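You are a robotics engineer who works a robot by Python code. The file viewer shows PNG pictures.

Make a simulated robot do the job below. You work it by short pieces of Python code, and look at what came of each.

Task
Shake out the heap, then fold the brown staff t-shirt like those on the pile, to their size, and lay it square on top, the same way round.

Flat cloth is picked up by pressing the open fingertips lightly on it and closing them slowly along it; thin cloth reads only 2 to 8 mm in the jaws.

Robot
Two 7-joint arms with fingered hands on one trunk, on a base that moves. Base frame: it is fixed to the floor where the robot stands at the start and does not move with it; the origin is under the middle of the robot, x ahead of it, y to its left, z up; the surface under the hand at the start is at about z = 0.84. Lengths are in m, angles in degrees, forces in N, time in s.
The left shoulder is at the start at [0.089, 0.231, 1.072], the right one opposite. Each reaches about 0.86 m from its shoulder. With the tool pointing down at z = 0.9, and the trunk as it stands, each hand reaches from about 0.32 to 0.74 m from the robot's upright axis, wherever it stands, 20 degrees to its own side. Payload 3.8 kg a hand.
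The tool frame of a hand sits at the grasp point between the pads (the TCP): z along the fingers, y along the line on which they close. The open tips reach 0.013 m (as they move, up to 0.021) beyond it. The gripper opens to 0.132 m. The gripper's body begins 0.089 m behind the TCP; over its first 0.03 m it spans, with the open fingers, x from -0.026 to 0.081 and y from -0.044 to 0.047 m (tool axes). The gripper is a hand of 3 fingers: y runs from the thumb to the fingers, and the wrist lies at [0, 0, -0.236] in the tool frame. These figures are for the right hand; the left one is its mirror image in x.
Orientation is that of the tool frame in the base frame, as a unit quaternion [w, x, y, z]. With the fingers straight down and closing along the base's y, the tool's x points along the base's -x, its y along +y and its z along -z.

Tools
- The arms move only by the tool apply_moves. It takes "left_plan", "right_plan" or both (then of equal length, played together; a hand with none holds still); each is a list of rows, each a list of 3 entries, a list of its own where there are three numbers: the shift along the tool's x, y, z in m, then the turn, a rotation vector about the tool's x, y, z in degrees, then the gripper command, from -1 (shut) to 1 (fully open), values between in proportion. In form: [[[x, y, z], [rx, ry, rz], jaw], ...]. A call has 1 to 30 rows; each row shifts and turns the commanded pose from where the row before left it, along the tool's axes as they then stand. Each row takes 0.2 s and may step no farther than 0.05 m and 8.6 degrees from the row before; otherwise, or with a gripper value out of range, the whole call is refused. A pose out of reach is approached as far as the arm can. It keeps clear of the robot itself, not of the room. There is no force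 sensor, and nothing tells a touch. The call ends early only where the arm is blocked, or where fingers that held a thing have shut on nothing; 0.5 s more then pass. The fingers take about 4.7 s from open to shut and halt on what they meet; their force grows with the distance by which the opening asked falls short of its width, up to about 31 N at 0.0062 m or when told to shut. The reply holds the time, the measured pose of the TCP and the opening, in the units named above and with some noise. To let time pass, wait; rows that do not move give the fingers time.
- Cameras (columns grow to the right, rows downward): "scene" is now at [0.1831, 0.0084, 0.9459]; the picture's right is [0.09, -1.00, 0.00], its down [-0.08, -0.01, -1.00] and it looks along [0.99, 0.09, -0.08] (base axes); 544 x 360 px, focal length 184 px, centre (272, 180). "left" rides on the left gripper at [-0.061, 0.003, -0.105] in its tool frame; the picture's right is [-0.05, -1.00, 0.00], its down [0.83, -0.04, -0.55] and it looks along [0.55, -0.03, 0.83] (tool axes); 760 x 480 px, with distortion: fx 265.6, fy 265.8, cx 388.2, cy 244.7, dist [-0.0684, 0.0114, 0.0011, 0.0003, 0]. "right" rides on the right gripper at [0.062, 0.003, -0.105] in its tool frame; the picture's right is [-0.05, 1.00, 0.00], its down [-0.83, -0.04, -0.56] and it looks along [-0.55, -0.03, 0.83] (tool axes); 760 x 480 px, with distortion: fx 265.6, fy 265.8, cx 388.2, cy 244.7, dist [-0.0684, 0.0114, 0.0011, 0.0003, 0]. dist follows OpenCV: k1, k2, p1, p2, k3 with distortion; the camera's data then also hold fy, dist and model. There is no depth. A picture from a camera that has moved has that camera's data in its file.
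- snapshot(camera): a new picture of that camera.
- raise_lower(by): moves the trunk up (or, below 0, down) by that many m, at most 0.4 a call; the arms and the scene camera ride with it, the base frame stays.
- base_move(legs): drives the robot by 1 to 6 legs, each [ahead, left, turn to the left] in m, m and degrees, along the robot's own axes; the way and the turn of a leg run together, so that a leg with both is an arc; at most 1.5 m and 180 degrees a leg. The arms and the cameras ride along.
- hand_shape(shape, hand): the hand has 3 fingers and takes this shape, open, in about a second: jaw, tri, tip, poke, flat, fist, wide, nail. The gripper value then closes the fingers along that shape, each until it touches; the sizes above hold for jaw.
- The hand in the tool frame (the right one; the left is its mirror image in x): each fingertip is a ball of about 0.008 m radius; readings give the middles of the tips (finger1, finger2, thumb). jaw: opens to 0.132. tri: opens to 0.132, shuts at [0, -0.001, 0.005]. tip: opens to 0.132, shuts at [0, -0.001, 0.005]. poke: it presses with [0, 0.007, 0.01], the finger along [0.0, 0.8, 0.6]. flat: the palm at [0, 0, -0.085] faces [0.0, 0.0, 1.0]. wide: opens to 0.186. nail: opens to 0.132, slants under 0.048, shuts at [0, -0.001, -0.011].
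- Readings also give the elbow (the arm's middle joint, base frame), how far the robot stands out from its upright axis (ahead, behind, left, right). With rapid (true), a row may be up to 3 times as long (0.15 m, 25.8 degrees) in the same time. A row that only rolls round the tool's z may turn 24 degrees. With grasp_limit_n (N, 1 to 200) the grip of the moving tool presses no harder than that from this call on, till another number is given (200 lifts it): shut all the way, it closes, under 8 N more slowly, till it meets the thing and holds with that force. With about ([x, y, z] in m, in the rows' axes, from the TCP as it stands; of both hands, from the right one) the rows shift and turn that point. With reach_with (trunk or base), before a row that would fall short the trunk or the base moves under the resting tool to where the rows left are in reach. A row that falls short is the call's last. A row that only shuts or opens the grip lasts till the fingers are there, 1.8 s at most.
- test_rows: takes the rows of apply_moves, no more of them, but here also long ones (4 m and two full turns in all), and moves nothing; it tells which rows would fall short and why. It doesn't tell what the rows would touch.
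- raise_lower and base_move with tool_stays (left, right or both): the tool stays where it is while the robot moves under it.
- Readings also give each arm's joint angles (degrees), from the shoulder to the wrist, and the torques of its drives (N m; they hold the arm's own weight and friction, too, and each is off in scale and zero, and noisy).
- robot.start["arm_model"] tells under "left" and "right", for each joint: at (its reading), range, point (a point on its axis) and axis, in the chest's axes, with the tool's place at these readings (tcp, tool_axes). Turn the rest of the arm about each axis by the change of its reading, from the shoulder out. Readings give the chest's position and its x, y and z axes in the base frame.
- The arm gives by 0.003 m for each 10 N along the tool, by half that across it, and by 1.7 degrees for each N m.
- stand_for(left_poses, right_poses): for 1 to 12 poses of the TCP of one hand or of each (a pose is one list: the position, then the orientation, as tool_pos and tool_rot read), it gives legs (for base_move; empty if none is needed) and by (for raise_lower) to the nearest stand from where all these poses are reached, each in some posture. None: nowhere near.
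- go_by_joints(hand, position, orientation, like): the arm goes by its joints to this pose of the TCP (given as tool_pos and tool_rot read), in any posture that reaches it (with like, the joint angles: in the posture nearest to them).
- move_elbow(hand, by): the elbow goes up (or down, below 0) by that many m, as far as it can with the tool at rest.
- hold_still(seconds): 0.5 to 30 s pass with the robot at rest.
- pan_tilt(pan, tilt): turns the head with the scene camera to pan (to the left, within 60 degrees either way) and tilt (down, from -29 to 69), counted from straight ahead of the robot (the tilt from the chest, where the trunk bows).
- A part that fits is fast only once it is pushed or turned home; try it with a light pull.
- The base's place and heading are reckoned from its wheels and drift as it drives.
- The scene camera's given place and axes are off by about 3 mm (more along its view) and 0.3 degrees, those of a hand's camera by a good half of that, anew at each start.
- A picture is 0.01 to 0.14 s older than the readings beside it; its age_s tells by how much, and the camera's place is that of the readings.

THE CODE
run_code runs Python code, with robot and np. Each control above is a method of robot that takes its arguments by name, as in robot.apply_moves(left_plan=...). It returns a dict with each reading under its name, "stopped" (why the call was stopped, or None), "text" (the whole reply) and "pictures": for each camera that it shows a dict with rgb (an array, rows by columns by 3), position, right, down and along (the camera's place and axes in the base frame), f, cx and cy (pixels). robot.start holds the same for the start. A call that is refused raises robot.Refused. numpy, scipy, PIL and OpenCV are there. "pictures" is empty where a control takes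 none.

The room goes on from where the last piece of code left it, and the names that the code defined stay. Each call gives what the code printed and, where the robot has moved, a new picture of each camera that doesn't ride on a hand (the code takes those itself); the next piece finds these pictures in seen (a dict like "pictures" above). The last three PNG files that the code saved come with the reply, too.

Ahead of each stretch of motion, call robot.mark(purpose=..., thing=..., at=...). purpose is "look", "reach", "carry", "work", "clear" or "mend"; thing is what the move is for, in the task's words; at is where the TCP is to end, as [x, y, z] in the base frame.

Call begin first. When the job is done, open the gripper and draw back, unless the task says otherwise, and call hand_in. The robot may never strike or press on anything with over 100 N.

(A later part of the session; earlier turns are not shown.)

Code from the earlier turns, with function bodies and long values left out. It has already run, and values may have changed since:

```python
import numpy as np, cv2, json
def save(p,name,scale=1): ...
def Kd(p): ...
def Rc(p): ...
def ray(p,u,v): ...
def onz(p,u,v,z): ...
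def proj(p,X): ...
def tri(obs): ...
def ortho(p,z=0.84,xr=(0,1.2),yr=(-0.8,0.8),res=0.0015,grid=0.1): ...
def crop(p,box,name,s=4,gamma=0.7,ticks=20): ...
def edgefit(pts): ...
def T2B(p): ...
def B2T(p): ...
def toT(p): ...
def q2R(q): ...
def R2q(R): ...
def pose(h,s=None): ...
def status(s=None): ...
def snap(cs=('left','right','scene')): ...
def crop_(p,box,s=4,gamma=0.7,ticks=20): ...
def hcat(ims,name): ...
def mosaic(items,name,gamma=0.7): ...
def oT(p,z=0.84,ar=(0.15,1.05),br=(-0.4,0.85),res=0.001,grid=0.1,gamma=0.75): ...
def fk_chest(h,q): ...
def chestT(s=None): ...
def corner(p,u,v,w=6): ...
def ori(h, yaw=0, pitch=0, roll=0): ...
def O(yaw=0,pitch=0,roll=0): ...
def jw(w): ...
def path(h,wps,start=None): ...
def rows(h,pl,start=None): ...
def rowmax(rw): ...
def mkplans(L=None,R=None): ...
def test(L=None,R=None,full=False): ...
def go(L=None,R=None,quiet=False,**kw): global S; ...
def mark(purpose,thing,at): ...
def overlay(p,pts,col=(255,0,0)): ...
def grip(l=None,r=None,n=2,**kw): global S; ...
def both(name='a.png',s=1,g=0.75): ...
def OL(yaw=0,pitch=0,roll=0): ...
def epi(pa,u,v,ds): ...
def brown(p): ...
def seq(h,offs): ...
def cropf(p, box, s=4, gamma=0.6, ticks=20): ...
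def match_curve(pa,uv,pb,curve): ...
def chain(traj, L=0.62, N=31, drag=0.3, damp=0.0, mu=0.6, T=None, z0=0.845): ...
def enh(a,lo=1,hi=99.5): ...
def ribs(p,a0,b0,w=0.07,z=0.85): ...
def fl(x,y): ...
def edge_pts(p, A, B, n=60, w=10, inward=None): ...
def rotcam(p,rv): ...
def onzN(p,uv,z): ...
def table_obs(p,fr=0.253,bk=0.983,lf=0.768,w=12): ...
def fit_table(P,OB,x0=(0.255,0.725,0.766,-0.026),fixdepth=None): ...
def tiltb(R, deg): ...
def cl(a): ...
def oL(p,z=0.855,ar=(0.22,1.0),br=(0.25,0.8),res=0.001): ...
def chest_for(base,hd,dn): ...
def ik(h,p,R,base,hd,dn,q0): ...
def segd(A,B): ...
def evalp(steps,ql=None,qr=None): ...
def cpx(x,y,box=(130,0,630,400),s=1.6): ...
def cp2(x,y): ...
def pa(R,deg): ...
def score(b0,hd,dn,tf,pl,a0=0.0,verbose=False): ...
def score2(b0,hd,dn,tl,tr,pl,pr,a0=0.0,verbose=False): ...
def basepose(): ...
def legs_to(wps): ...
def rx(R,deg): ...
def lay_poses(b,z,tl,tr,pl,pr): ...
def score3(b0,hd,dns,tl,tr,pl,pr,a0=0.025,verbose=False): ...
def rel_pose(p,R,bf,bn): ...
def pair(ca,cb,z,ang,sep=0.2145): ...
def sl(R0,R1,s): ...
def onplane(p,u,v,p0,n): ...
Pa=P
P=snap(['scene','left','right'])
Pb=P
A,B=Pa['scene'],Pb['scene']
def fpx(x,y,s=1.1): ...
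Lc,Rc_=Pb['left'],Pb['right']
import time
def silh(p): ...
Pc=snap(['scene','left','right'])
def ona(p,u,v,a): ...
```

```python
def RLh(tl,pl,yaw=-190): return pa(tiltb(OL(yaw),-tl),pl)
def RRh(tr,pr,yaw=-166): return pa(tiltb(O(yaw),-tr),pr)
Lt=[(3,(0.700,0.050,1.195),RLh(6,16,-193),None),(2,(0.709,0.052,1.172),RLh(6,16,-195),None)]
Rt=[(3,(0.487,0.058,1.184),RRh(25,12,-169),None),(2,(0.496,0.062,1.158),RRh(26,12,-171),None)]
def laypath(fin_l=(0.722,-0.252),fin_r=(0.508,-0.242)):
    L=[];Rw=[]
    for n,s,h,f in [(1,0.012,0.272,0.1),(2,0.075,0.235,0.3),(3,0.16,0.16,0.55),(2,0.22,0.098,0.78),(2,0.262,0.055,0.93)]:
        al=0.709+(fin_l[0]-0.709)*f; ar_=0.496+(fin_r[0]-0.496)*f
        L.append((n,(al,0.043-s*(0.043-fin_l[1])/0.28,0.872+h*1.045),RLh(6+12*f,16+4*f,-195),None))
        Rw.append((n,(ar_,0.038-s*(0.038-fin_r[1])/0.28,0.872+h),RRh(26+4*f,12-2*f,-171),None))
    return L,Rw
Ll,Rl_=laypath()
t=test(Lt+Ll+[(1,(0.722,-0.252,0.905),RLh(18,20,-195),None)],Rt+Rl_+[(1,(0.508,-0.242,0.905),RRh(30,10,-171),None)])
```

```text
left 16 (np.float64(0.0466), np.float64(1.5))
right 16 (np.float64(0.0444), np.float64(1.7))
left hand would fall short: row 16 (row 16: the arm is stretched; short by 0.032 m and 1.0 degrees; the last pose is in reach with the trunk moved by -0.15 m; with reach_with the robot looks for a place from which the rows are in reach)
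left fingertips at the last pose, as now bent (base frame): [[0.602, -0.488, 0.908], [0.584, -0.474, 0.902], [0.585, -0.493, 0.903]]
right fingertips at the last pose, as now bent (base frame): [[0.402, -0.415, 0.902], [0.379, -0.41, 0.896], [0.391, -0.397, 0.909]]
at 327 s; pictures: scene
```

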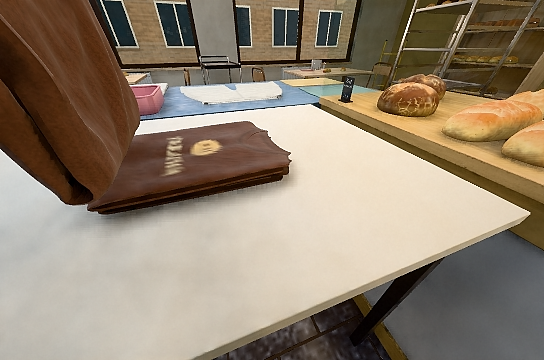

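```python
mark('carry','brown staff t-shirt (folded, onto the pile)',(0.615,-0.247,0.905))
go(Lt,Rt)
P=snap(['scene','left','right']); Pt=P
hcat([crop_(P['scene'],(30,90,310,225),s=5,gamma=0.55)],'c2.png')
hcat([cropf(P['left'],(0,0,760,480),s=1.1,gamma=0.6,ticks=40),cropf(P['right'],(0,0,760,480),s=1.1,gamma=0.6,ticks=40)],'r.png')
hcat([oT(P[c],z=0.87,ar=(0.35,0.85),br=(-0.35,0.2),res=0.001,grid=0.05) for c in ('scene','left','right')],'o5.png')
```

```text
left [0.708 0.052 1.172] z [ 0.28  0.11 -0.95] y [0.22 0.96 0.17] w 0.0082 j [113.0, 84.4, -87.9, 80.3, -86.8, 96.7, -54.4] elb [0.44 0.24 1.33]
right [0.496 0.062 1.159] z [ 0.19  0.44 -0.88] y [ 0.24 -0.89 -0.39] w 0.0117 j [125.8, -10.0, -58.5, 39.3, 107.8, -76.8, 124.3] elb [ 0.23 -0.23  1.29]
t 328.7 base [ 0.023 -0.081] -32.0 chest [ 0.015 -0.07   1.182] trunk [-0.479, 0.002] stopped None
["left joints allow a turn about the tool's z of: [110.0, -220.0]", "right joints allow a turn about the tool's z of: [50.0, -290.0]"]
at 329 s; pictures: scene, c2.png, r.png, o5.png
```

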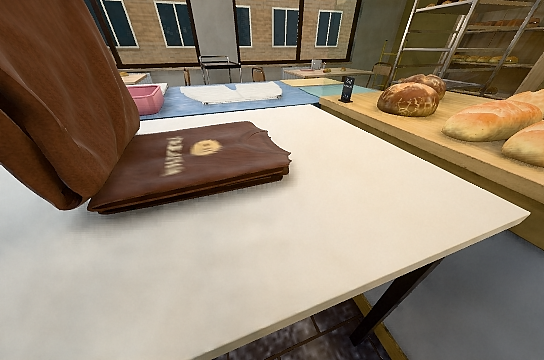

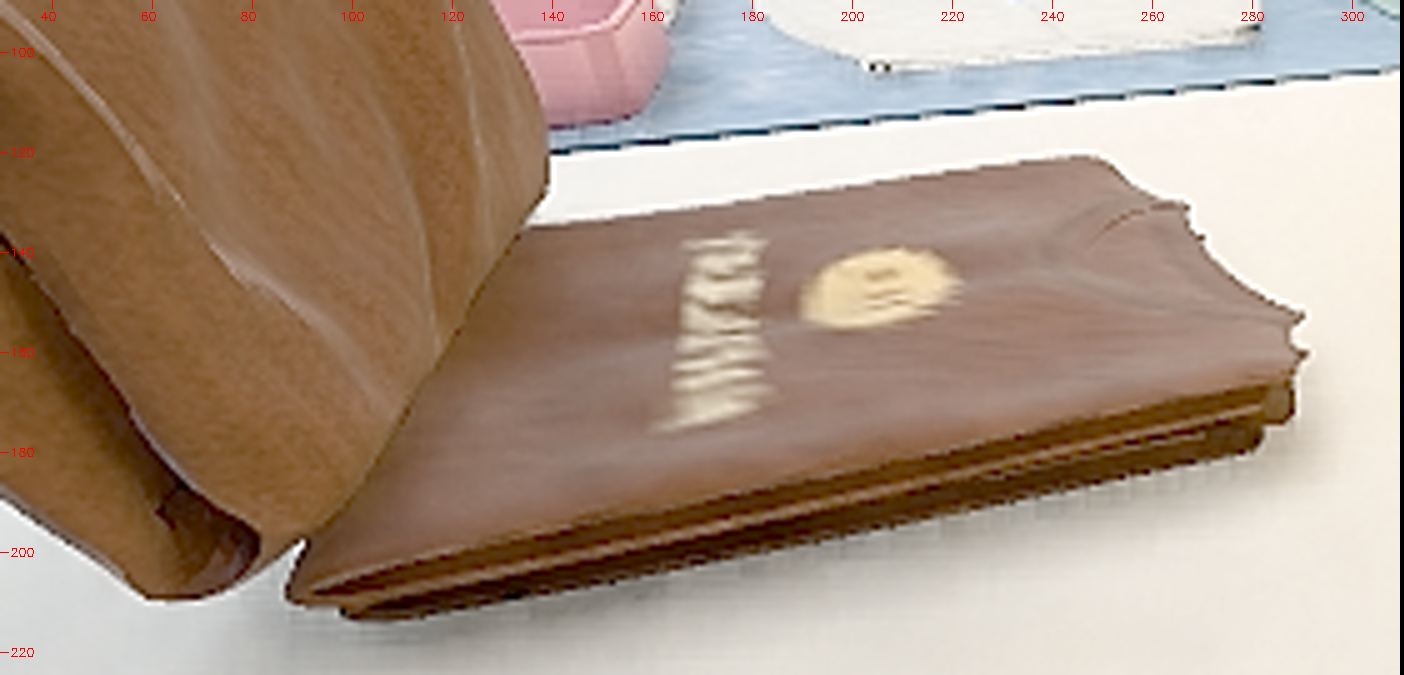

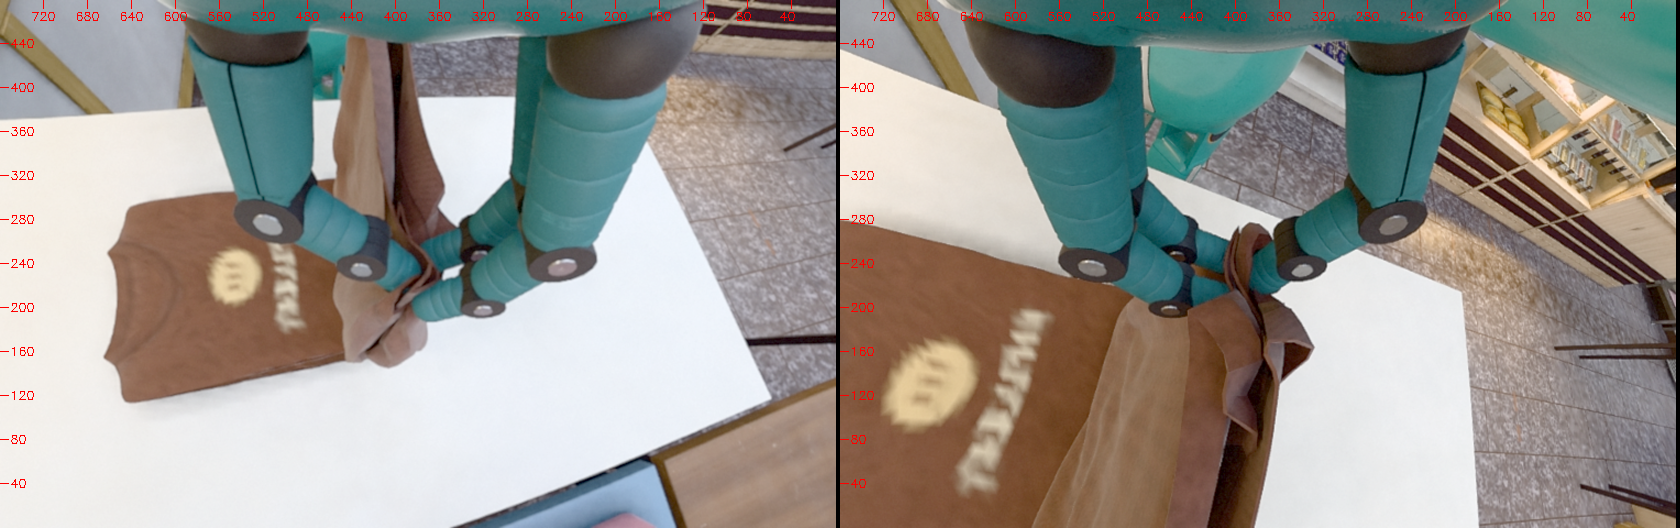

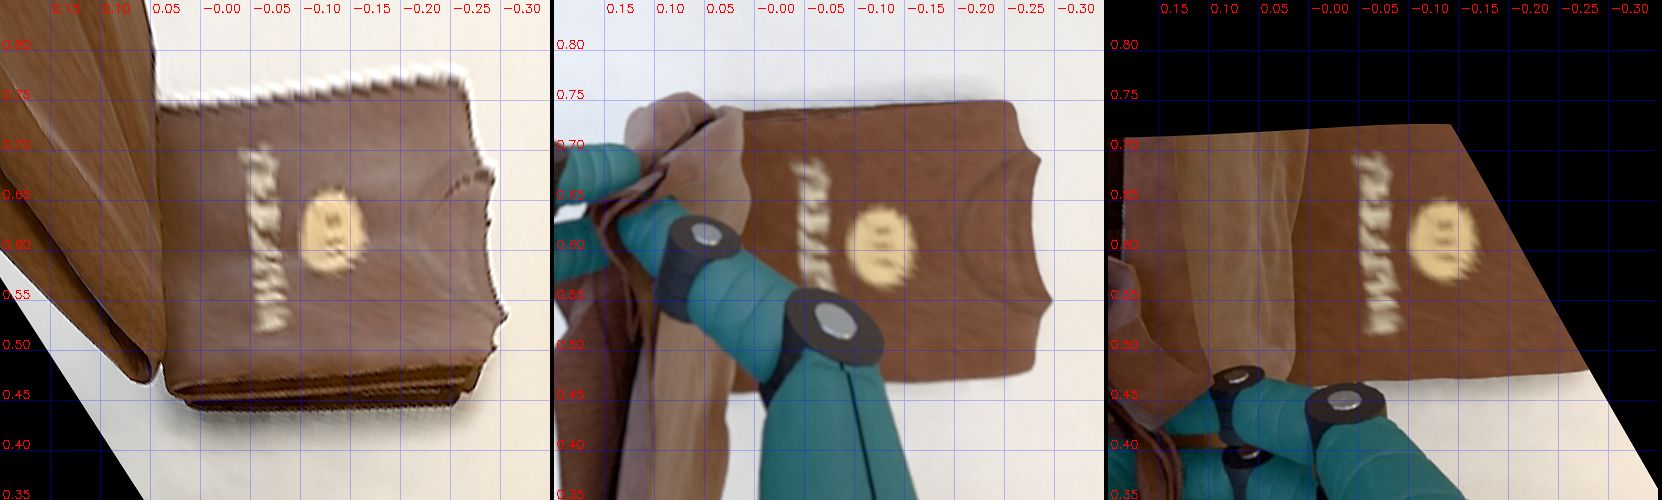

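```python
def laypath(fin_l,fin_r,tlf,plf):
    L=[];Rw=[]
    for n,s,h,f in [(2,0.012,0.274,0.1),(2,0.075,0.235,0.3),(3,0.16,0.16,0.55),(2,0.22,0.098,0.78),(2,0.262,0.055,0.93),(1,0.28,0.033,1.0)]:
        al=0.709+(fin_l[0]-0.709)*f; ar_=0.496+(fin_r[0]-0.496)*f
        L.append((n,(al,0.043-s*(0.043-fin_l[1])/0.28,0.872+h*1.045),RLh(6+(tlf-6)*f,16+(plf-16)*f,-195),None))
        Rw.append((n,(ar_,0.038-s*(0.038-fin_r[1])/0.28,0.872+h),RRh(26+4*f,12+(plf-22)*f*0.6,-171),None))
    return L,Rw
for tlf,plf in ((18,28),(14,26),(22,32)):
    Ll,Rl_=laypath((0.722,-0.252),(0.508,-0.242),tlf,plf)
    print(tlf,plf); t=test(Ll,Rl_)
    evalp([('end',basepose()[:2],basepose()[2],0,Ll[-1][1],Ll[-1][2],Rl_[-1][1],Rl_[-1][2])])
```

```text
18 28
left 12 (np.float64(0.0466), np.float64(2.0))
right 12 (np.float64(0.0444), np.float64(0.6))
every row is in reach
left fingertips at the last pose, as now bent (base frame): [[0.601, -0.489, 0.912], [0.583, -0.475, 0.903], [0.584, -0.494, 0.906]]
right fingertips at the last pose, as now bent (base frame): [[0.402, -0.415, 0.902], [0.38, -0.41, 0.894], [0.391, -0.397, 0.908]]
end      L [  93   11  -95   11 -103   77  -44] e2/1 | R [ 82  23 -67  68  98 -62  99] e0/0 | gap 0.13 elbz 1.15 1.12
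14 26
left 12 (np.float64(0.0466), np.float64(1.5))
right 12 (np.float64(0.0444), np.float64(0.5))
every row is in reach
left fingertips at the last pose, as now bent (base frame): [[0.601, -0.489, 0.911], [0.583, -0.475, 0.902], [0.584, -0.494, 0.906]]
right fingertips at the last pose, as now bent (base frame): [[0.402, -0.415, 0.902], [0.38, -0.41, 0.895], [0.391, -0.397, 0.908]]
end      L [  94   17  -96   20 -100   76  -42] e0/0 | R [ 82  22 -67  66  99 -64  98] e0/0 | gap 0.15 elbz 1.16 1.12
22 32
left 12 (np.float64(0.0466), np.float64(2.6))
right 12 (np.float64(0.0444), np.float64(0.8))
left hand would fall short: row 12 (row 12: the arm is stretched; short by 0.008 m and 0.0 degrees; the last pose is in reach with the trunk moved by -0.1 m; with reach_with the robot looks for a place from which the rows are in reach)
left fingertips at the last pose, as now bent (base frame): [[0.6, -0.488, 0.913], [0.583, -0.475, 0.903], [0.585, -0.493, 0.905]]
right fingertips at the last pose, as now bent (base frame): [[0.402, -0.414, 0.903], [0.38, -0.41, 0.894], [0.39, -0.396, 0.908]]
end      L [  92    9  -96   11 -108   78  -40] e4/2 | R [ 81  24 -68  71  97 -60  99] e0/0 | gap 0.11 elbz 1.14 1.12
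at 330 s; pictures: scene
```

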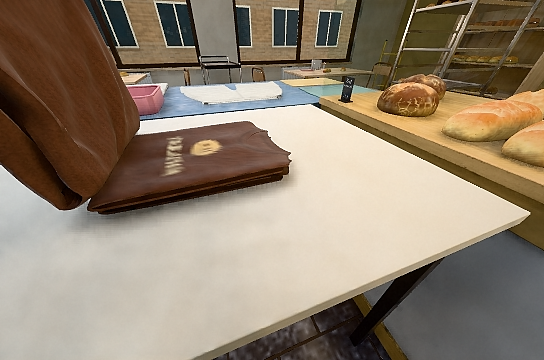

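```python
Ll,Rl_=laypath((0.722,-0.252),(0.508,-0.242),14,26)
go(Ll[:4],Rl_[:4])
P=snap(['scene','left','right']); Pm=P
hcat([crop_(P['scene'],(50,50,330,225),s=5,gamma=0.55)],'c2.png')
hcat([cropf(P['left'],(0,0,760,480),s=1.1,gamma=0.6,ticks=40),cropf(P['right'],(0,0,760,480),s=1.1,gamma=0.6,ticks=40)],'r.png')
hcat([oT(P[c],z=0.88,ar=(0.35,0.85),br=(-0.35,0.2),res=0.001,grid=0.05) for c in ('scene','left','right')],'o5.png')
```

```text
left [ 0.718 -0.191  0.974] z [ 0.39  0.21 -0.9 ] y [0.16 0.94 0.29] w 0.0082 j [99.8, 42.0, -94.8, 59.2, -98.5, 81.8, -31.0] elb [0.49 0.02 1.24]
right [ 0.505 -0.184  0.97 ] z [ 0.22  0.48 -0.85] y [ 0.26 -0.87 -0.43] w 0.0117 j [90.5, 21.5, -69.1, 74.6, 99.5, -63.5, 112.2] elb [ 0.2  -0.46  1.16]
t 331.8 base [ 0.023 -0.081] -32.0 chest [ 0.015 -0.07   1.182] trunk [-0.479, 0.002] stopped None
["left joints allow a turn about the tool's z of: [140.0, -200.0]", "right joints allow a turn about the tool's z of: [60.0, -280.0]"]
at 332 s; pictures: scene, c2.png, r.png, o5.png
```

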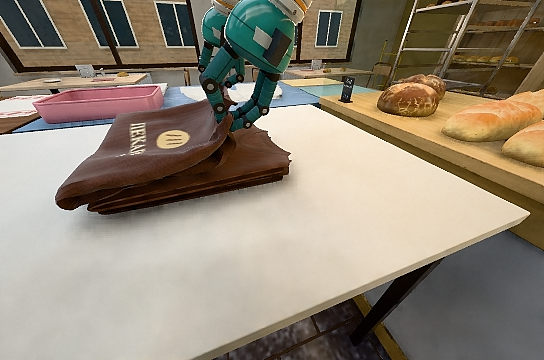

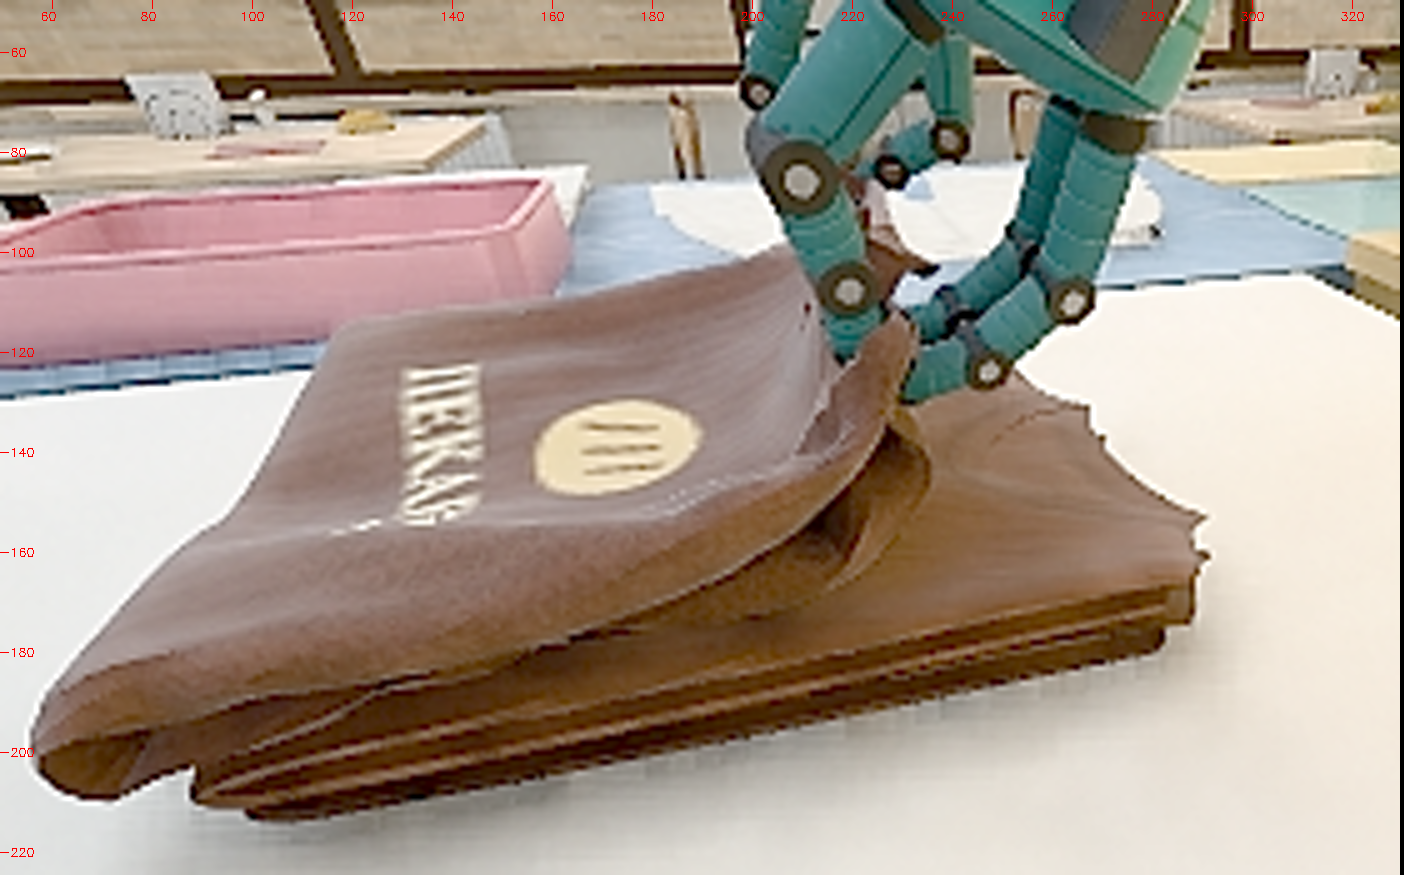

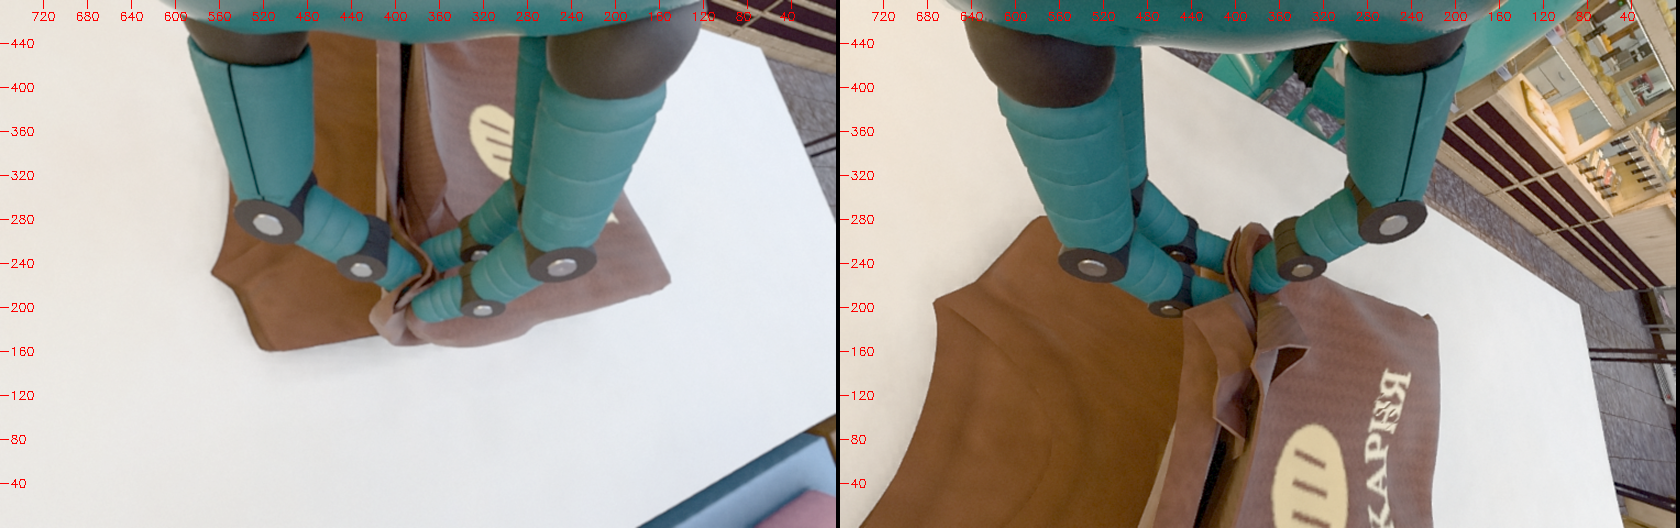

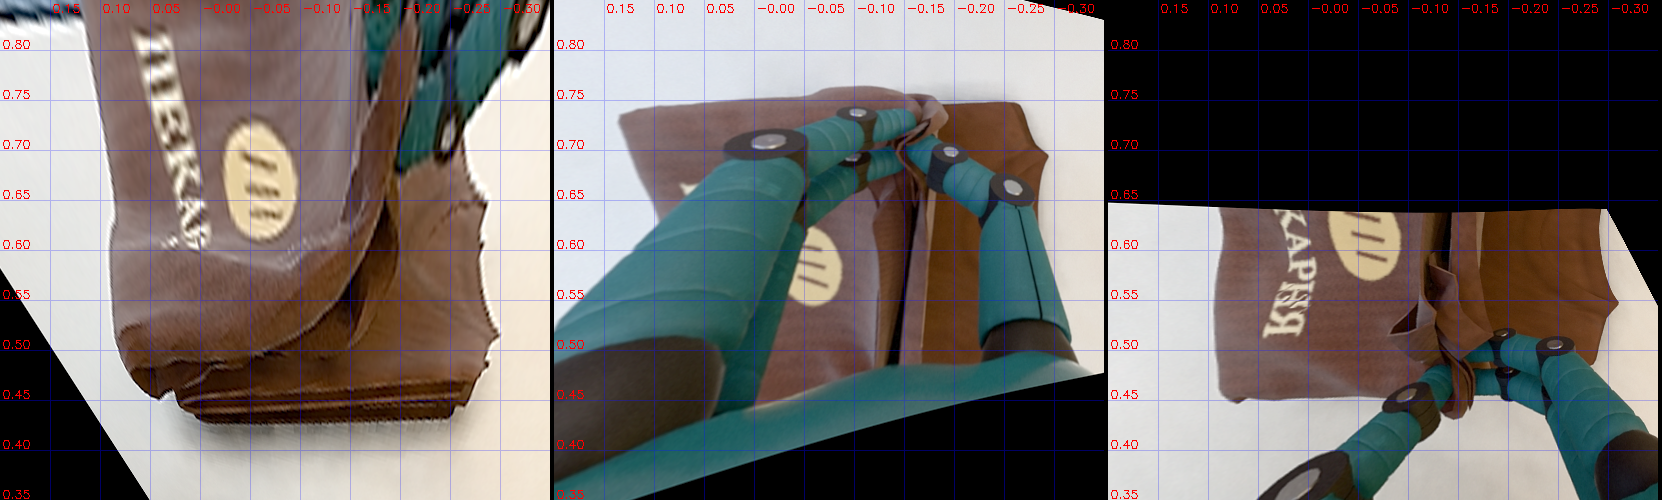

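```python
for n,us,cam,uh in [('near fold',(56,199),'right',(1434-840,319)),('far fold',(117.5,115),'left',(669,280)),('logo R',(173,139),'right',(1310-840,495)),('logo L',(173,139),'left',(493,143))]:
    q,e=tri([(P['scene'],*us),(P[cam],*fpx(*uh))]); print(n,np.round(q,3),np.round(e[0],4))
```

```text
near fold [0.457 0.053 0.897] 0.0004
far fold [0.732 0.054 0.926] 0.0006
logo R [ 0.611 -0.073  0.899] 0.0021
logo L [ 0.6   -0.077  0.902] 0.0039
at 332 s; pictures: none, as the robot has not moved
```

```python
Ll,Rl_=laypath((0.722,-0.250),(0.510,-0.243),14,26)
t=test(Ll[4:],Rl_[4:])
if 'every row is in reach' in t: go(Ll[4:],Rl_[4:])
P=snap(['scene','left','right']); Pn=P
hcat([crop_(P['scene'],(50,70,330,225),s=5,gamma=0.55)],'c2.png')
hcat([cropf(P['left'],(0,0,760,480),s=1.1,gamma=0.6,ticks=40),cropf(P['right'],(0,0,760,480),s=1.1,gamma=0.6,ticks=40)],'r.png')
hcat([oT(P[c],z=0.885,ar=(0.35,0.85),br=(-0.35,0.2),res=0.001,grid=0.05) for c in ('scene','left','right')],'o5.png')
```

```text
left 3 (np.float64(0.0303), np.float64(1.2))
right 3 (np.float64(0.0302), np.float64(0.4))
every row is in reach
left fingertips at the last pose, as now bent (base frame): [[0.605, -0.486, 0.911], [0.587, -0.472, 0.903], [0.588, -0.49, 0.906]]
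right fingertips at the last pose, as now bent (base frame): [[0.405, -0.414, 0.902], [0.383, -0.41, 0.895], [0.394, -0.397, 0.908]]
left [ 0.722 -0.248  0.907] z [ 0.43  0.24 -0.87] y [0.13 0.94 0.32] w 0.0082 j [94.3, 21.8, -96.3, 31.3, -101.0, 77.1, -35.9] elb [ 0.44 -0.07  1.17]
right [ 0.509 -0.24   0.904] z [ 0.22  0.5  -0.84] y [ 0.27 -0.85 -0.44] w 0.0117 j [82.4, 22.9, -68.6, 68.0, 99.9, -62.5, 99.0] elb [ 0.18 -0.47  1.12]
t 336.8 base [ 0.023 -0.081] -32.0 chest [ 0.014 -0.069  1.182] trunk [-0.479, 0.002] stopped None
["left joints allow a turn about the tool's z of: [130.0, -210.0]", "right joints allow a turn about the tool's z of: [100.0, -270.0]"]
at 337 s; pictures: scene, c2.png, r.png, o5.png
```

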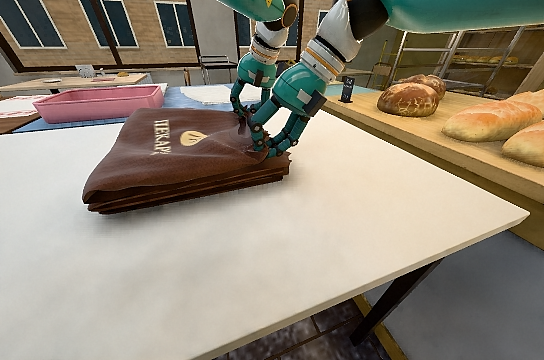

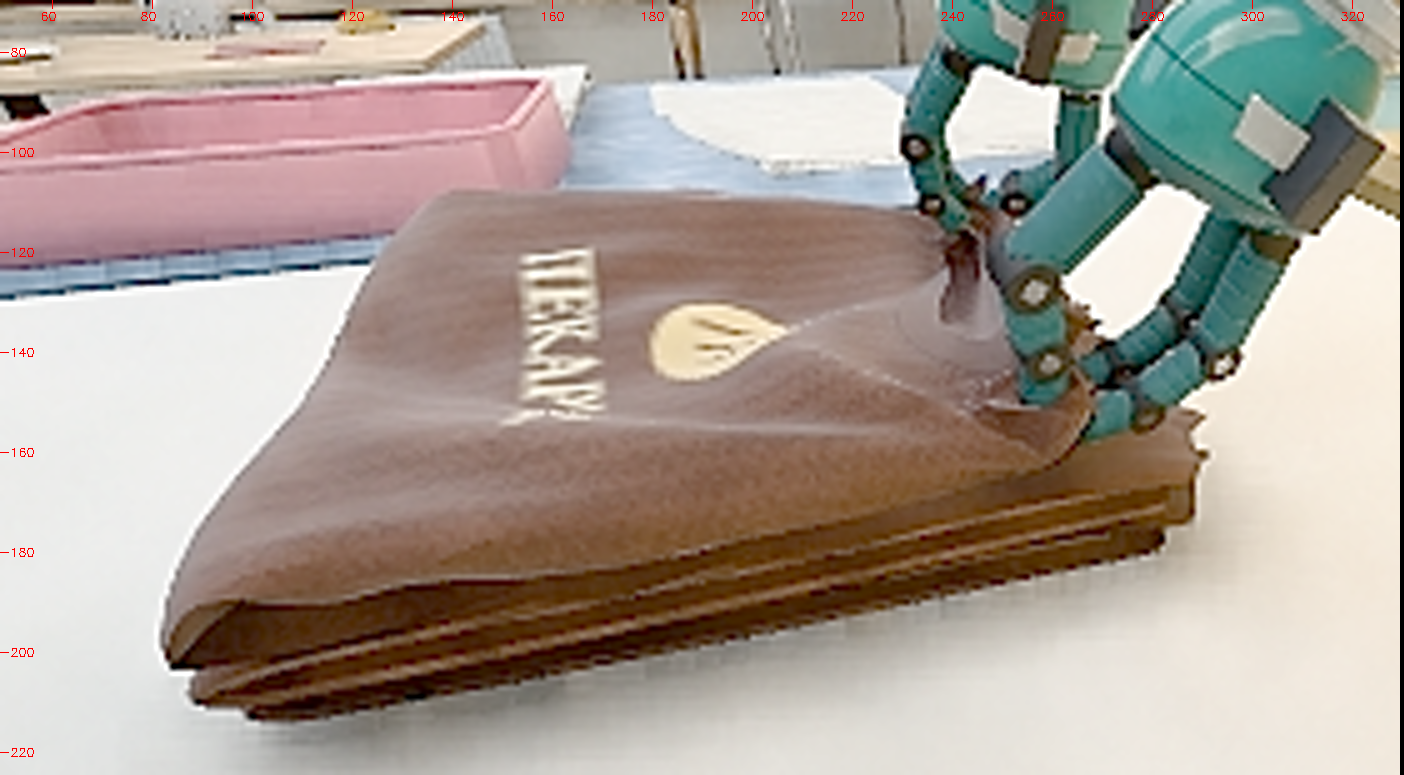

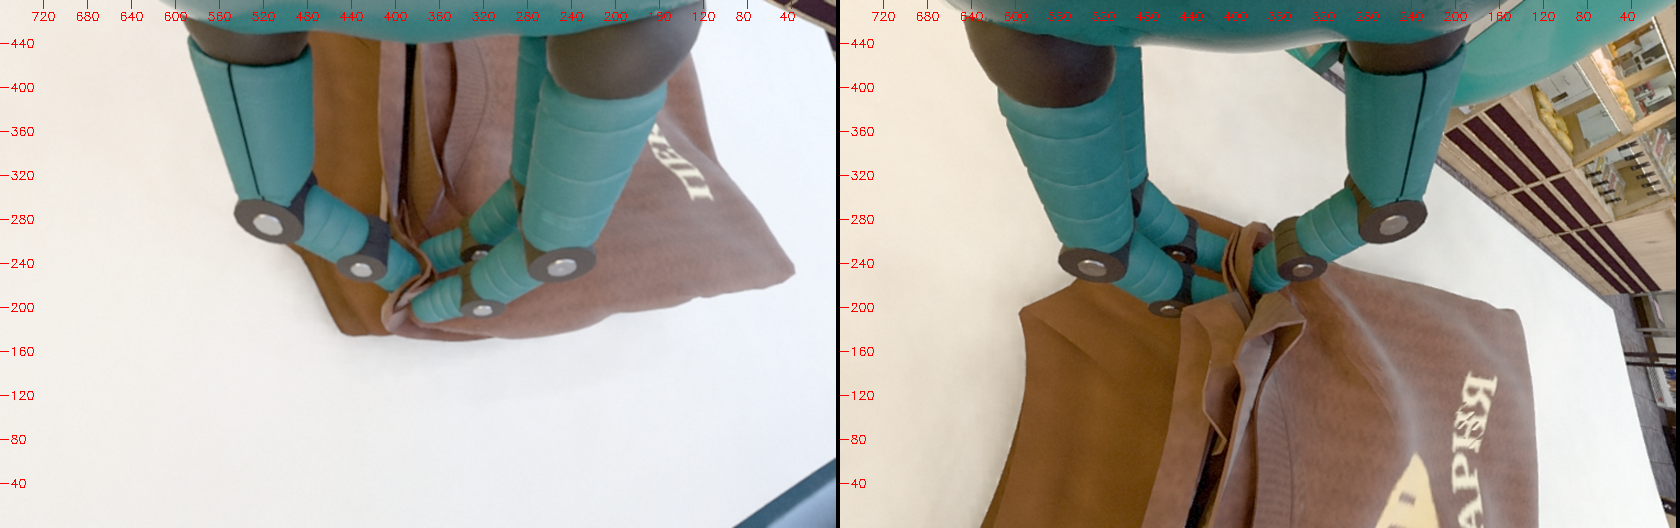

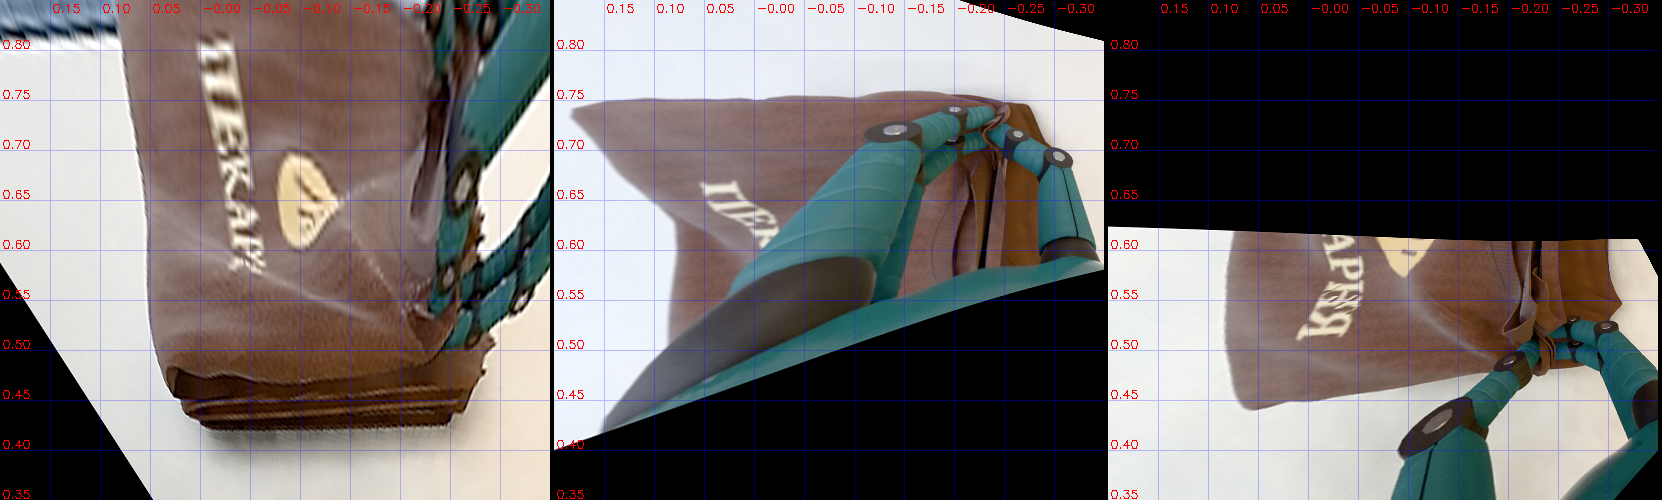

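```python
for n,us,cam,uh in [('near fold',(83,197),'right',(1516-840,312)),('far fold',(138,108.5),'left',(794,272)),('letter P',(156,120),'left',(712,198)),('ya',(151,153),'right',(1495-840,377))]:
    q,e=tri([(P['scene'],*us),(P[cam],*fpx(*uh))]); print(n,np.round(q,3),np.round(e[0],4))
hcat([cropf(P['left'],(0,120,460,400),s=3,gamma=0.55,ticks=20)],'r2.png')
```

```text
near fold [0.452 0.021 0.897] 0.0009
far fold [0.737 0.009 0.936] 0.0004
letter P [ 0.683 -0.034  0.921] 0.0005
ya [ 0.519 -0.054  0.914] 0.0024
at 337 s; pictures: r2.png
```

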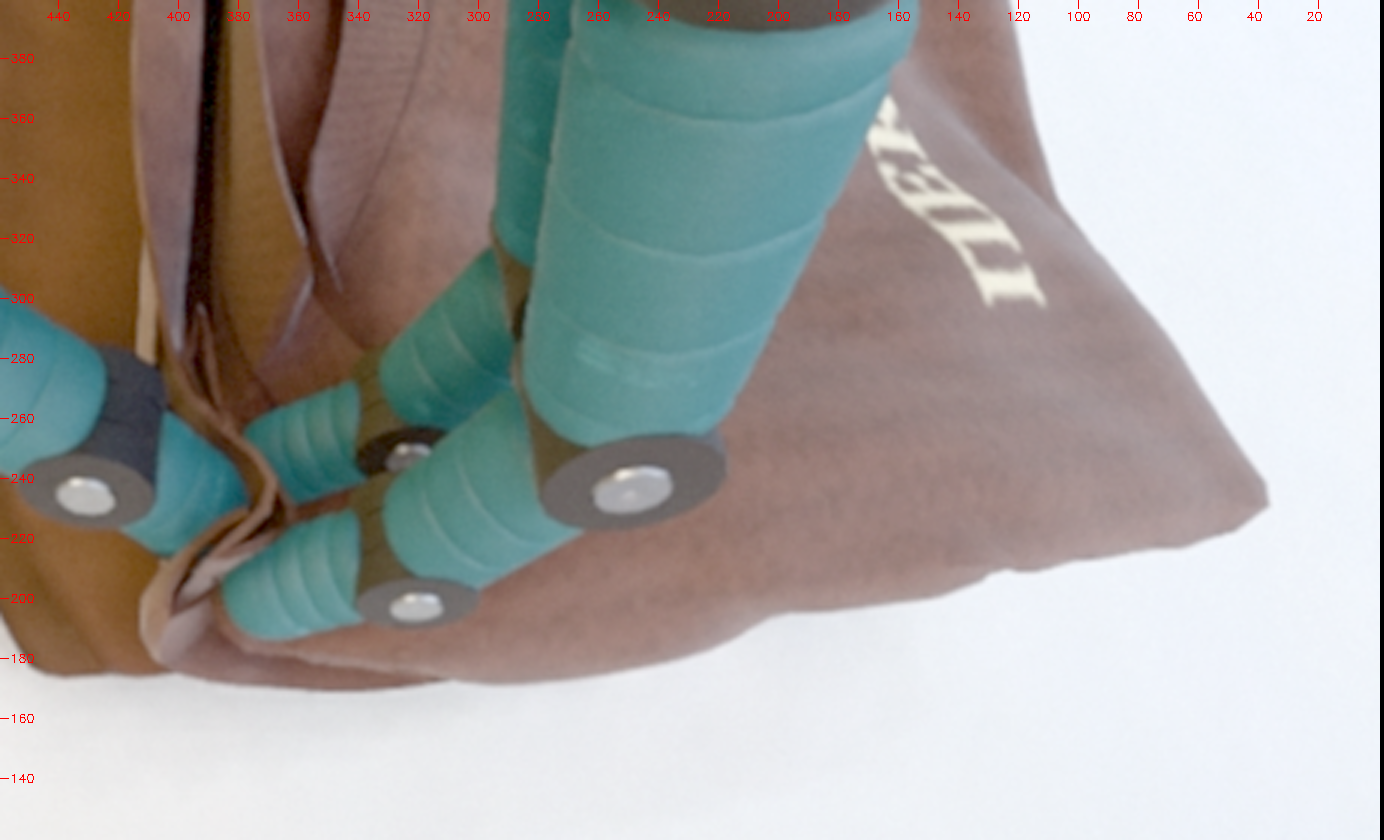

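```python
L=[(2,(0.722,-0.228,0.903),RLh(16,24,-195),None)]
Rw=[(2,(0.510,-0.233,0.901),RRh(30,14,-171),None)]
t=test(L,Rw)
if 'every row is in reach' in t: go(L,Rw)
P=snap(['scene','left','right']); Pn=P
hcat([crop_(P['scene'],(50,70,330,225),s=5,gamma=0.55)],'c2.png')
hcat([cropf(P['left'],(0,0,760,480),s=1.1,gamma=0.6,ticks=40),cropf(P['right'],(0,0,760,480),s=1.1,gamma=0.6,ticks=40)],'r.png')
```

```text
left 2 (np.float64(0.0102), np.float64(1.5))
right 2 (np.float64(0.0041), np.float64(0.2))
every row is in reach
left fingertips at the last pose, as now bent (base frame): [[0.612, -0.467, 0.907], [0.594, -0.453, 0.899], [0.595, -0.472, 0.902]]
right fingertips at the last pose, as now bent (base frame): [[0.408, -0.408, 0.899], [0.386, -0.403, 0.891], [0.397, -0.39, 0.905]]
left [ 0.722 -0.231  0.903] z [ 0.39  0.27 -0.88] y [0.13 0.93 0.35] w 0.0082 j [93.8, 23.6, -96.2, 32.7, -100.1, 78.7, -37.0] elb [ 0.45 -0.06  1.17]
right [ 0.51  -0.236  0.902] z [ 0.2   0.5  -0.84] y [ 0.27 -0.85 -0.44] w 0.0117 j [82.6, 21.8, -68.8, 67.0, 99.8, -62.9, 99.0] elb [ 0.19 -0.47  1.12]
t 337.8 base [ 0.023 -0.081] -32.0 chest [ 0.014 -0.07   1.182] trunk [-0.479, 0.002] stopped None
["left joints allow a turn about the tool's z of: [130.0, -210.0]", "right joints allow a turn about the tool's z of: [70.0, -270.0]"]
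at 338 s; pictures: scene, c2.png, r.png
```

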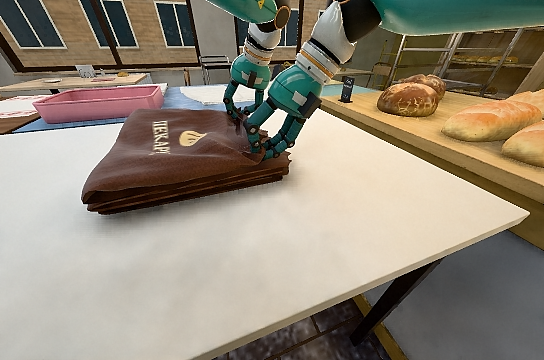

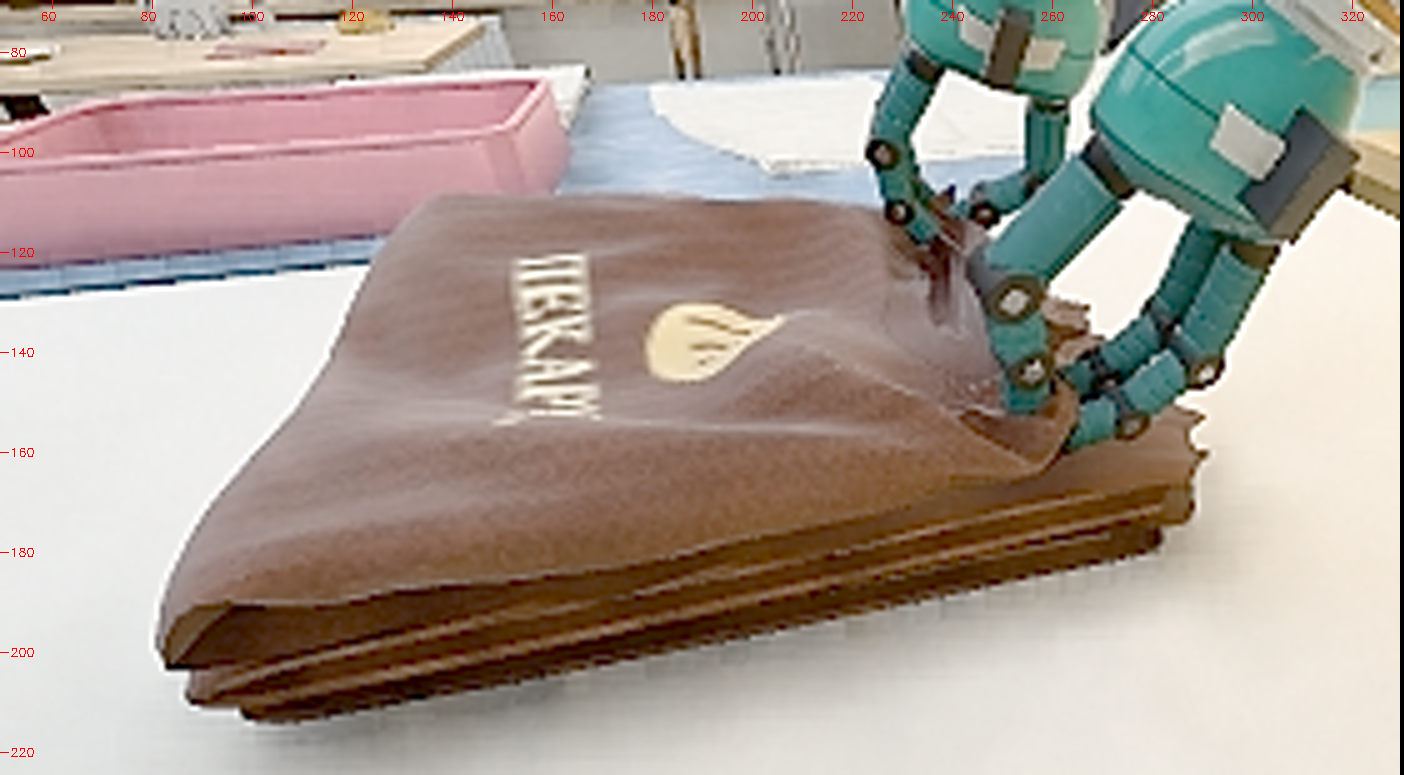

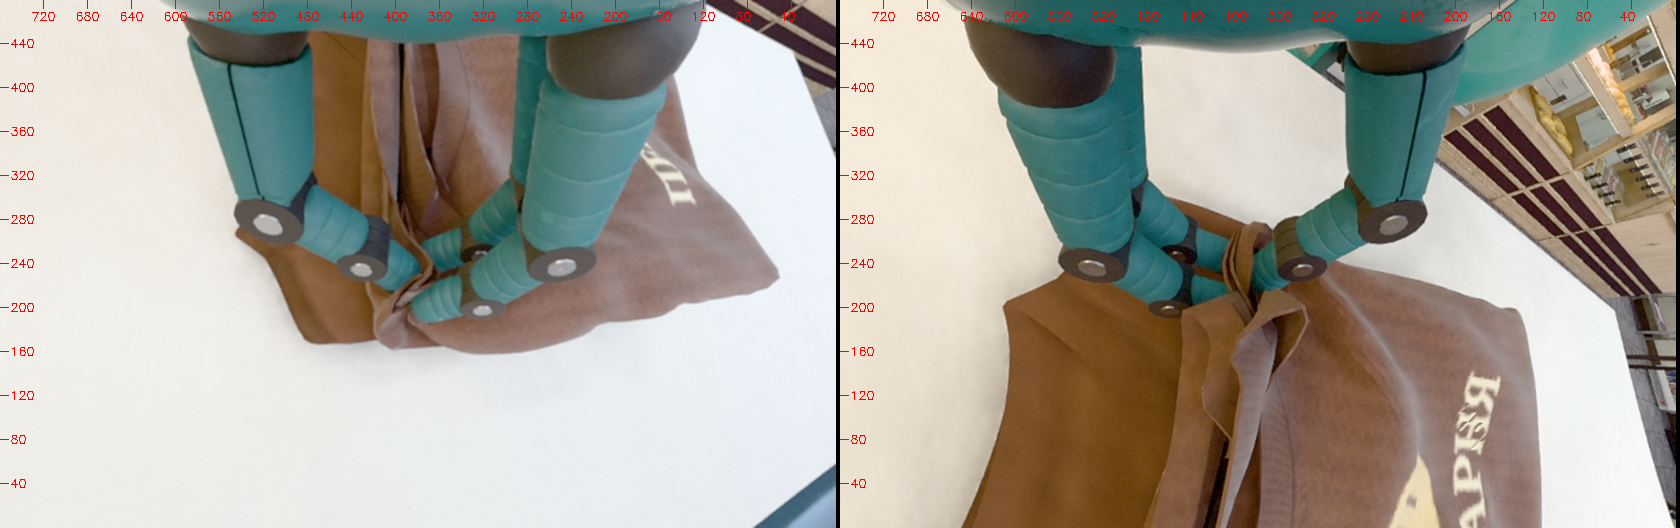

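```python
mark('clear','brown staff t-shirt (on the pile)',(0.58,-0.30,1.0))
L=[(5,(0.721,-0.243,0.908),None,jw(0.04)),(2,(0.714,-0.272,0.93),RLh(12,26,-195),jw(0.05)),(2,(0.69,-0.285,0.99),RLh(8,22,-195),jw(0.06))]
Rw=[(5,(0.509,-0.248,0.908),None,jw(0.042)),(2,(0.505,-0.282,0.93),RRh(26,14,-171),jw(0.05)),(2,(0.485,-0.305,0.99),RRh(20,12,-171),jw(0.06))]
t=test(L,Rw)
if 'every row is in reach' in t: go(L,Rw)
P=snap(['scene','left','right']); Pn=P
hcat([crop_(P['scene'],(50,70,330,225),s=5,gamma=0.55)],'c2.png')
hcat([cropf(P['left'],(0,0,760,480),s=1.1,gamma=0.6,ticks=40),cropf(P['right'],(0,0,760,480),s=1.1,gamma=0.6,ticks=40)],'r.png')
hcat([oT(P[c],z=0.89,ar=(0.35,0.85),br=(-0.35,0.2),res=0.001,grid=0.05) for c in ('scene','left','right')],'o5.png')
```

```text
left 9 (np.float64(0.0391), np.float64(2.8))
right 9 (np.float64(0.0394), np.float64(3.2))
every row is in reach
left fingertips at the last pose, as now bent (base frame): [[0.564, -0.507, 0.993], [0.546, -0.493, 0.985], [0.547, -0.511, 0.99]]
right fingertips at the last pose, as now bent (base frame): [[0.36, -0.465, 0.988], [0.337, -0.46, 0.982], [0.35, -0.446, 0.992]]
left [ 0.692 -0.282  0.992] z [ 0.37  0.14 -0.92] y [0.19 0.96 0.22] w 0.0593 j [102.0, 27.2, -91.1, 40.4, -95.5, 82.9, -36.1] elb [ 0.45 -0.06  1.23]
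right [ 0.486 -0.303  0.991] z [ 0.19  0.34 -0.92] y [ 0.22 -0.93 -0.3 ] w 0.0597 j [92.7, 33.1, -70.0, 76.6, 101.5, -72.3, 107.1] elb [ 0.17 -0.51  1.2 ]
t 341.5 base [ 0.023 -0.081] -32.0 chest [ 0.014 -0.069  1.182] trunk [-0.479, 0.002] stopped None
["left joints allow a turn about the tool's z of: [130.0, -210.0]", "right joints allow a turn about the tool's z of: [90.0, -280.0]"]
at 342 s; pictures: scene, c2.png, r.png, o5.png
```

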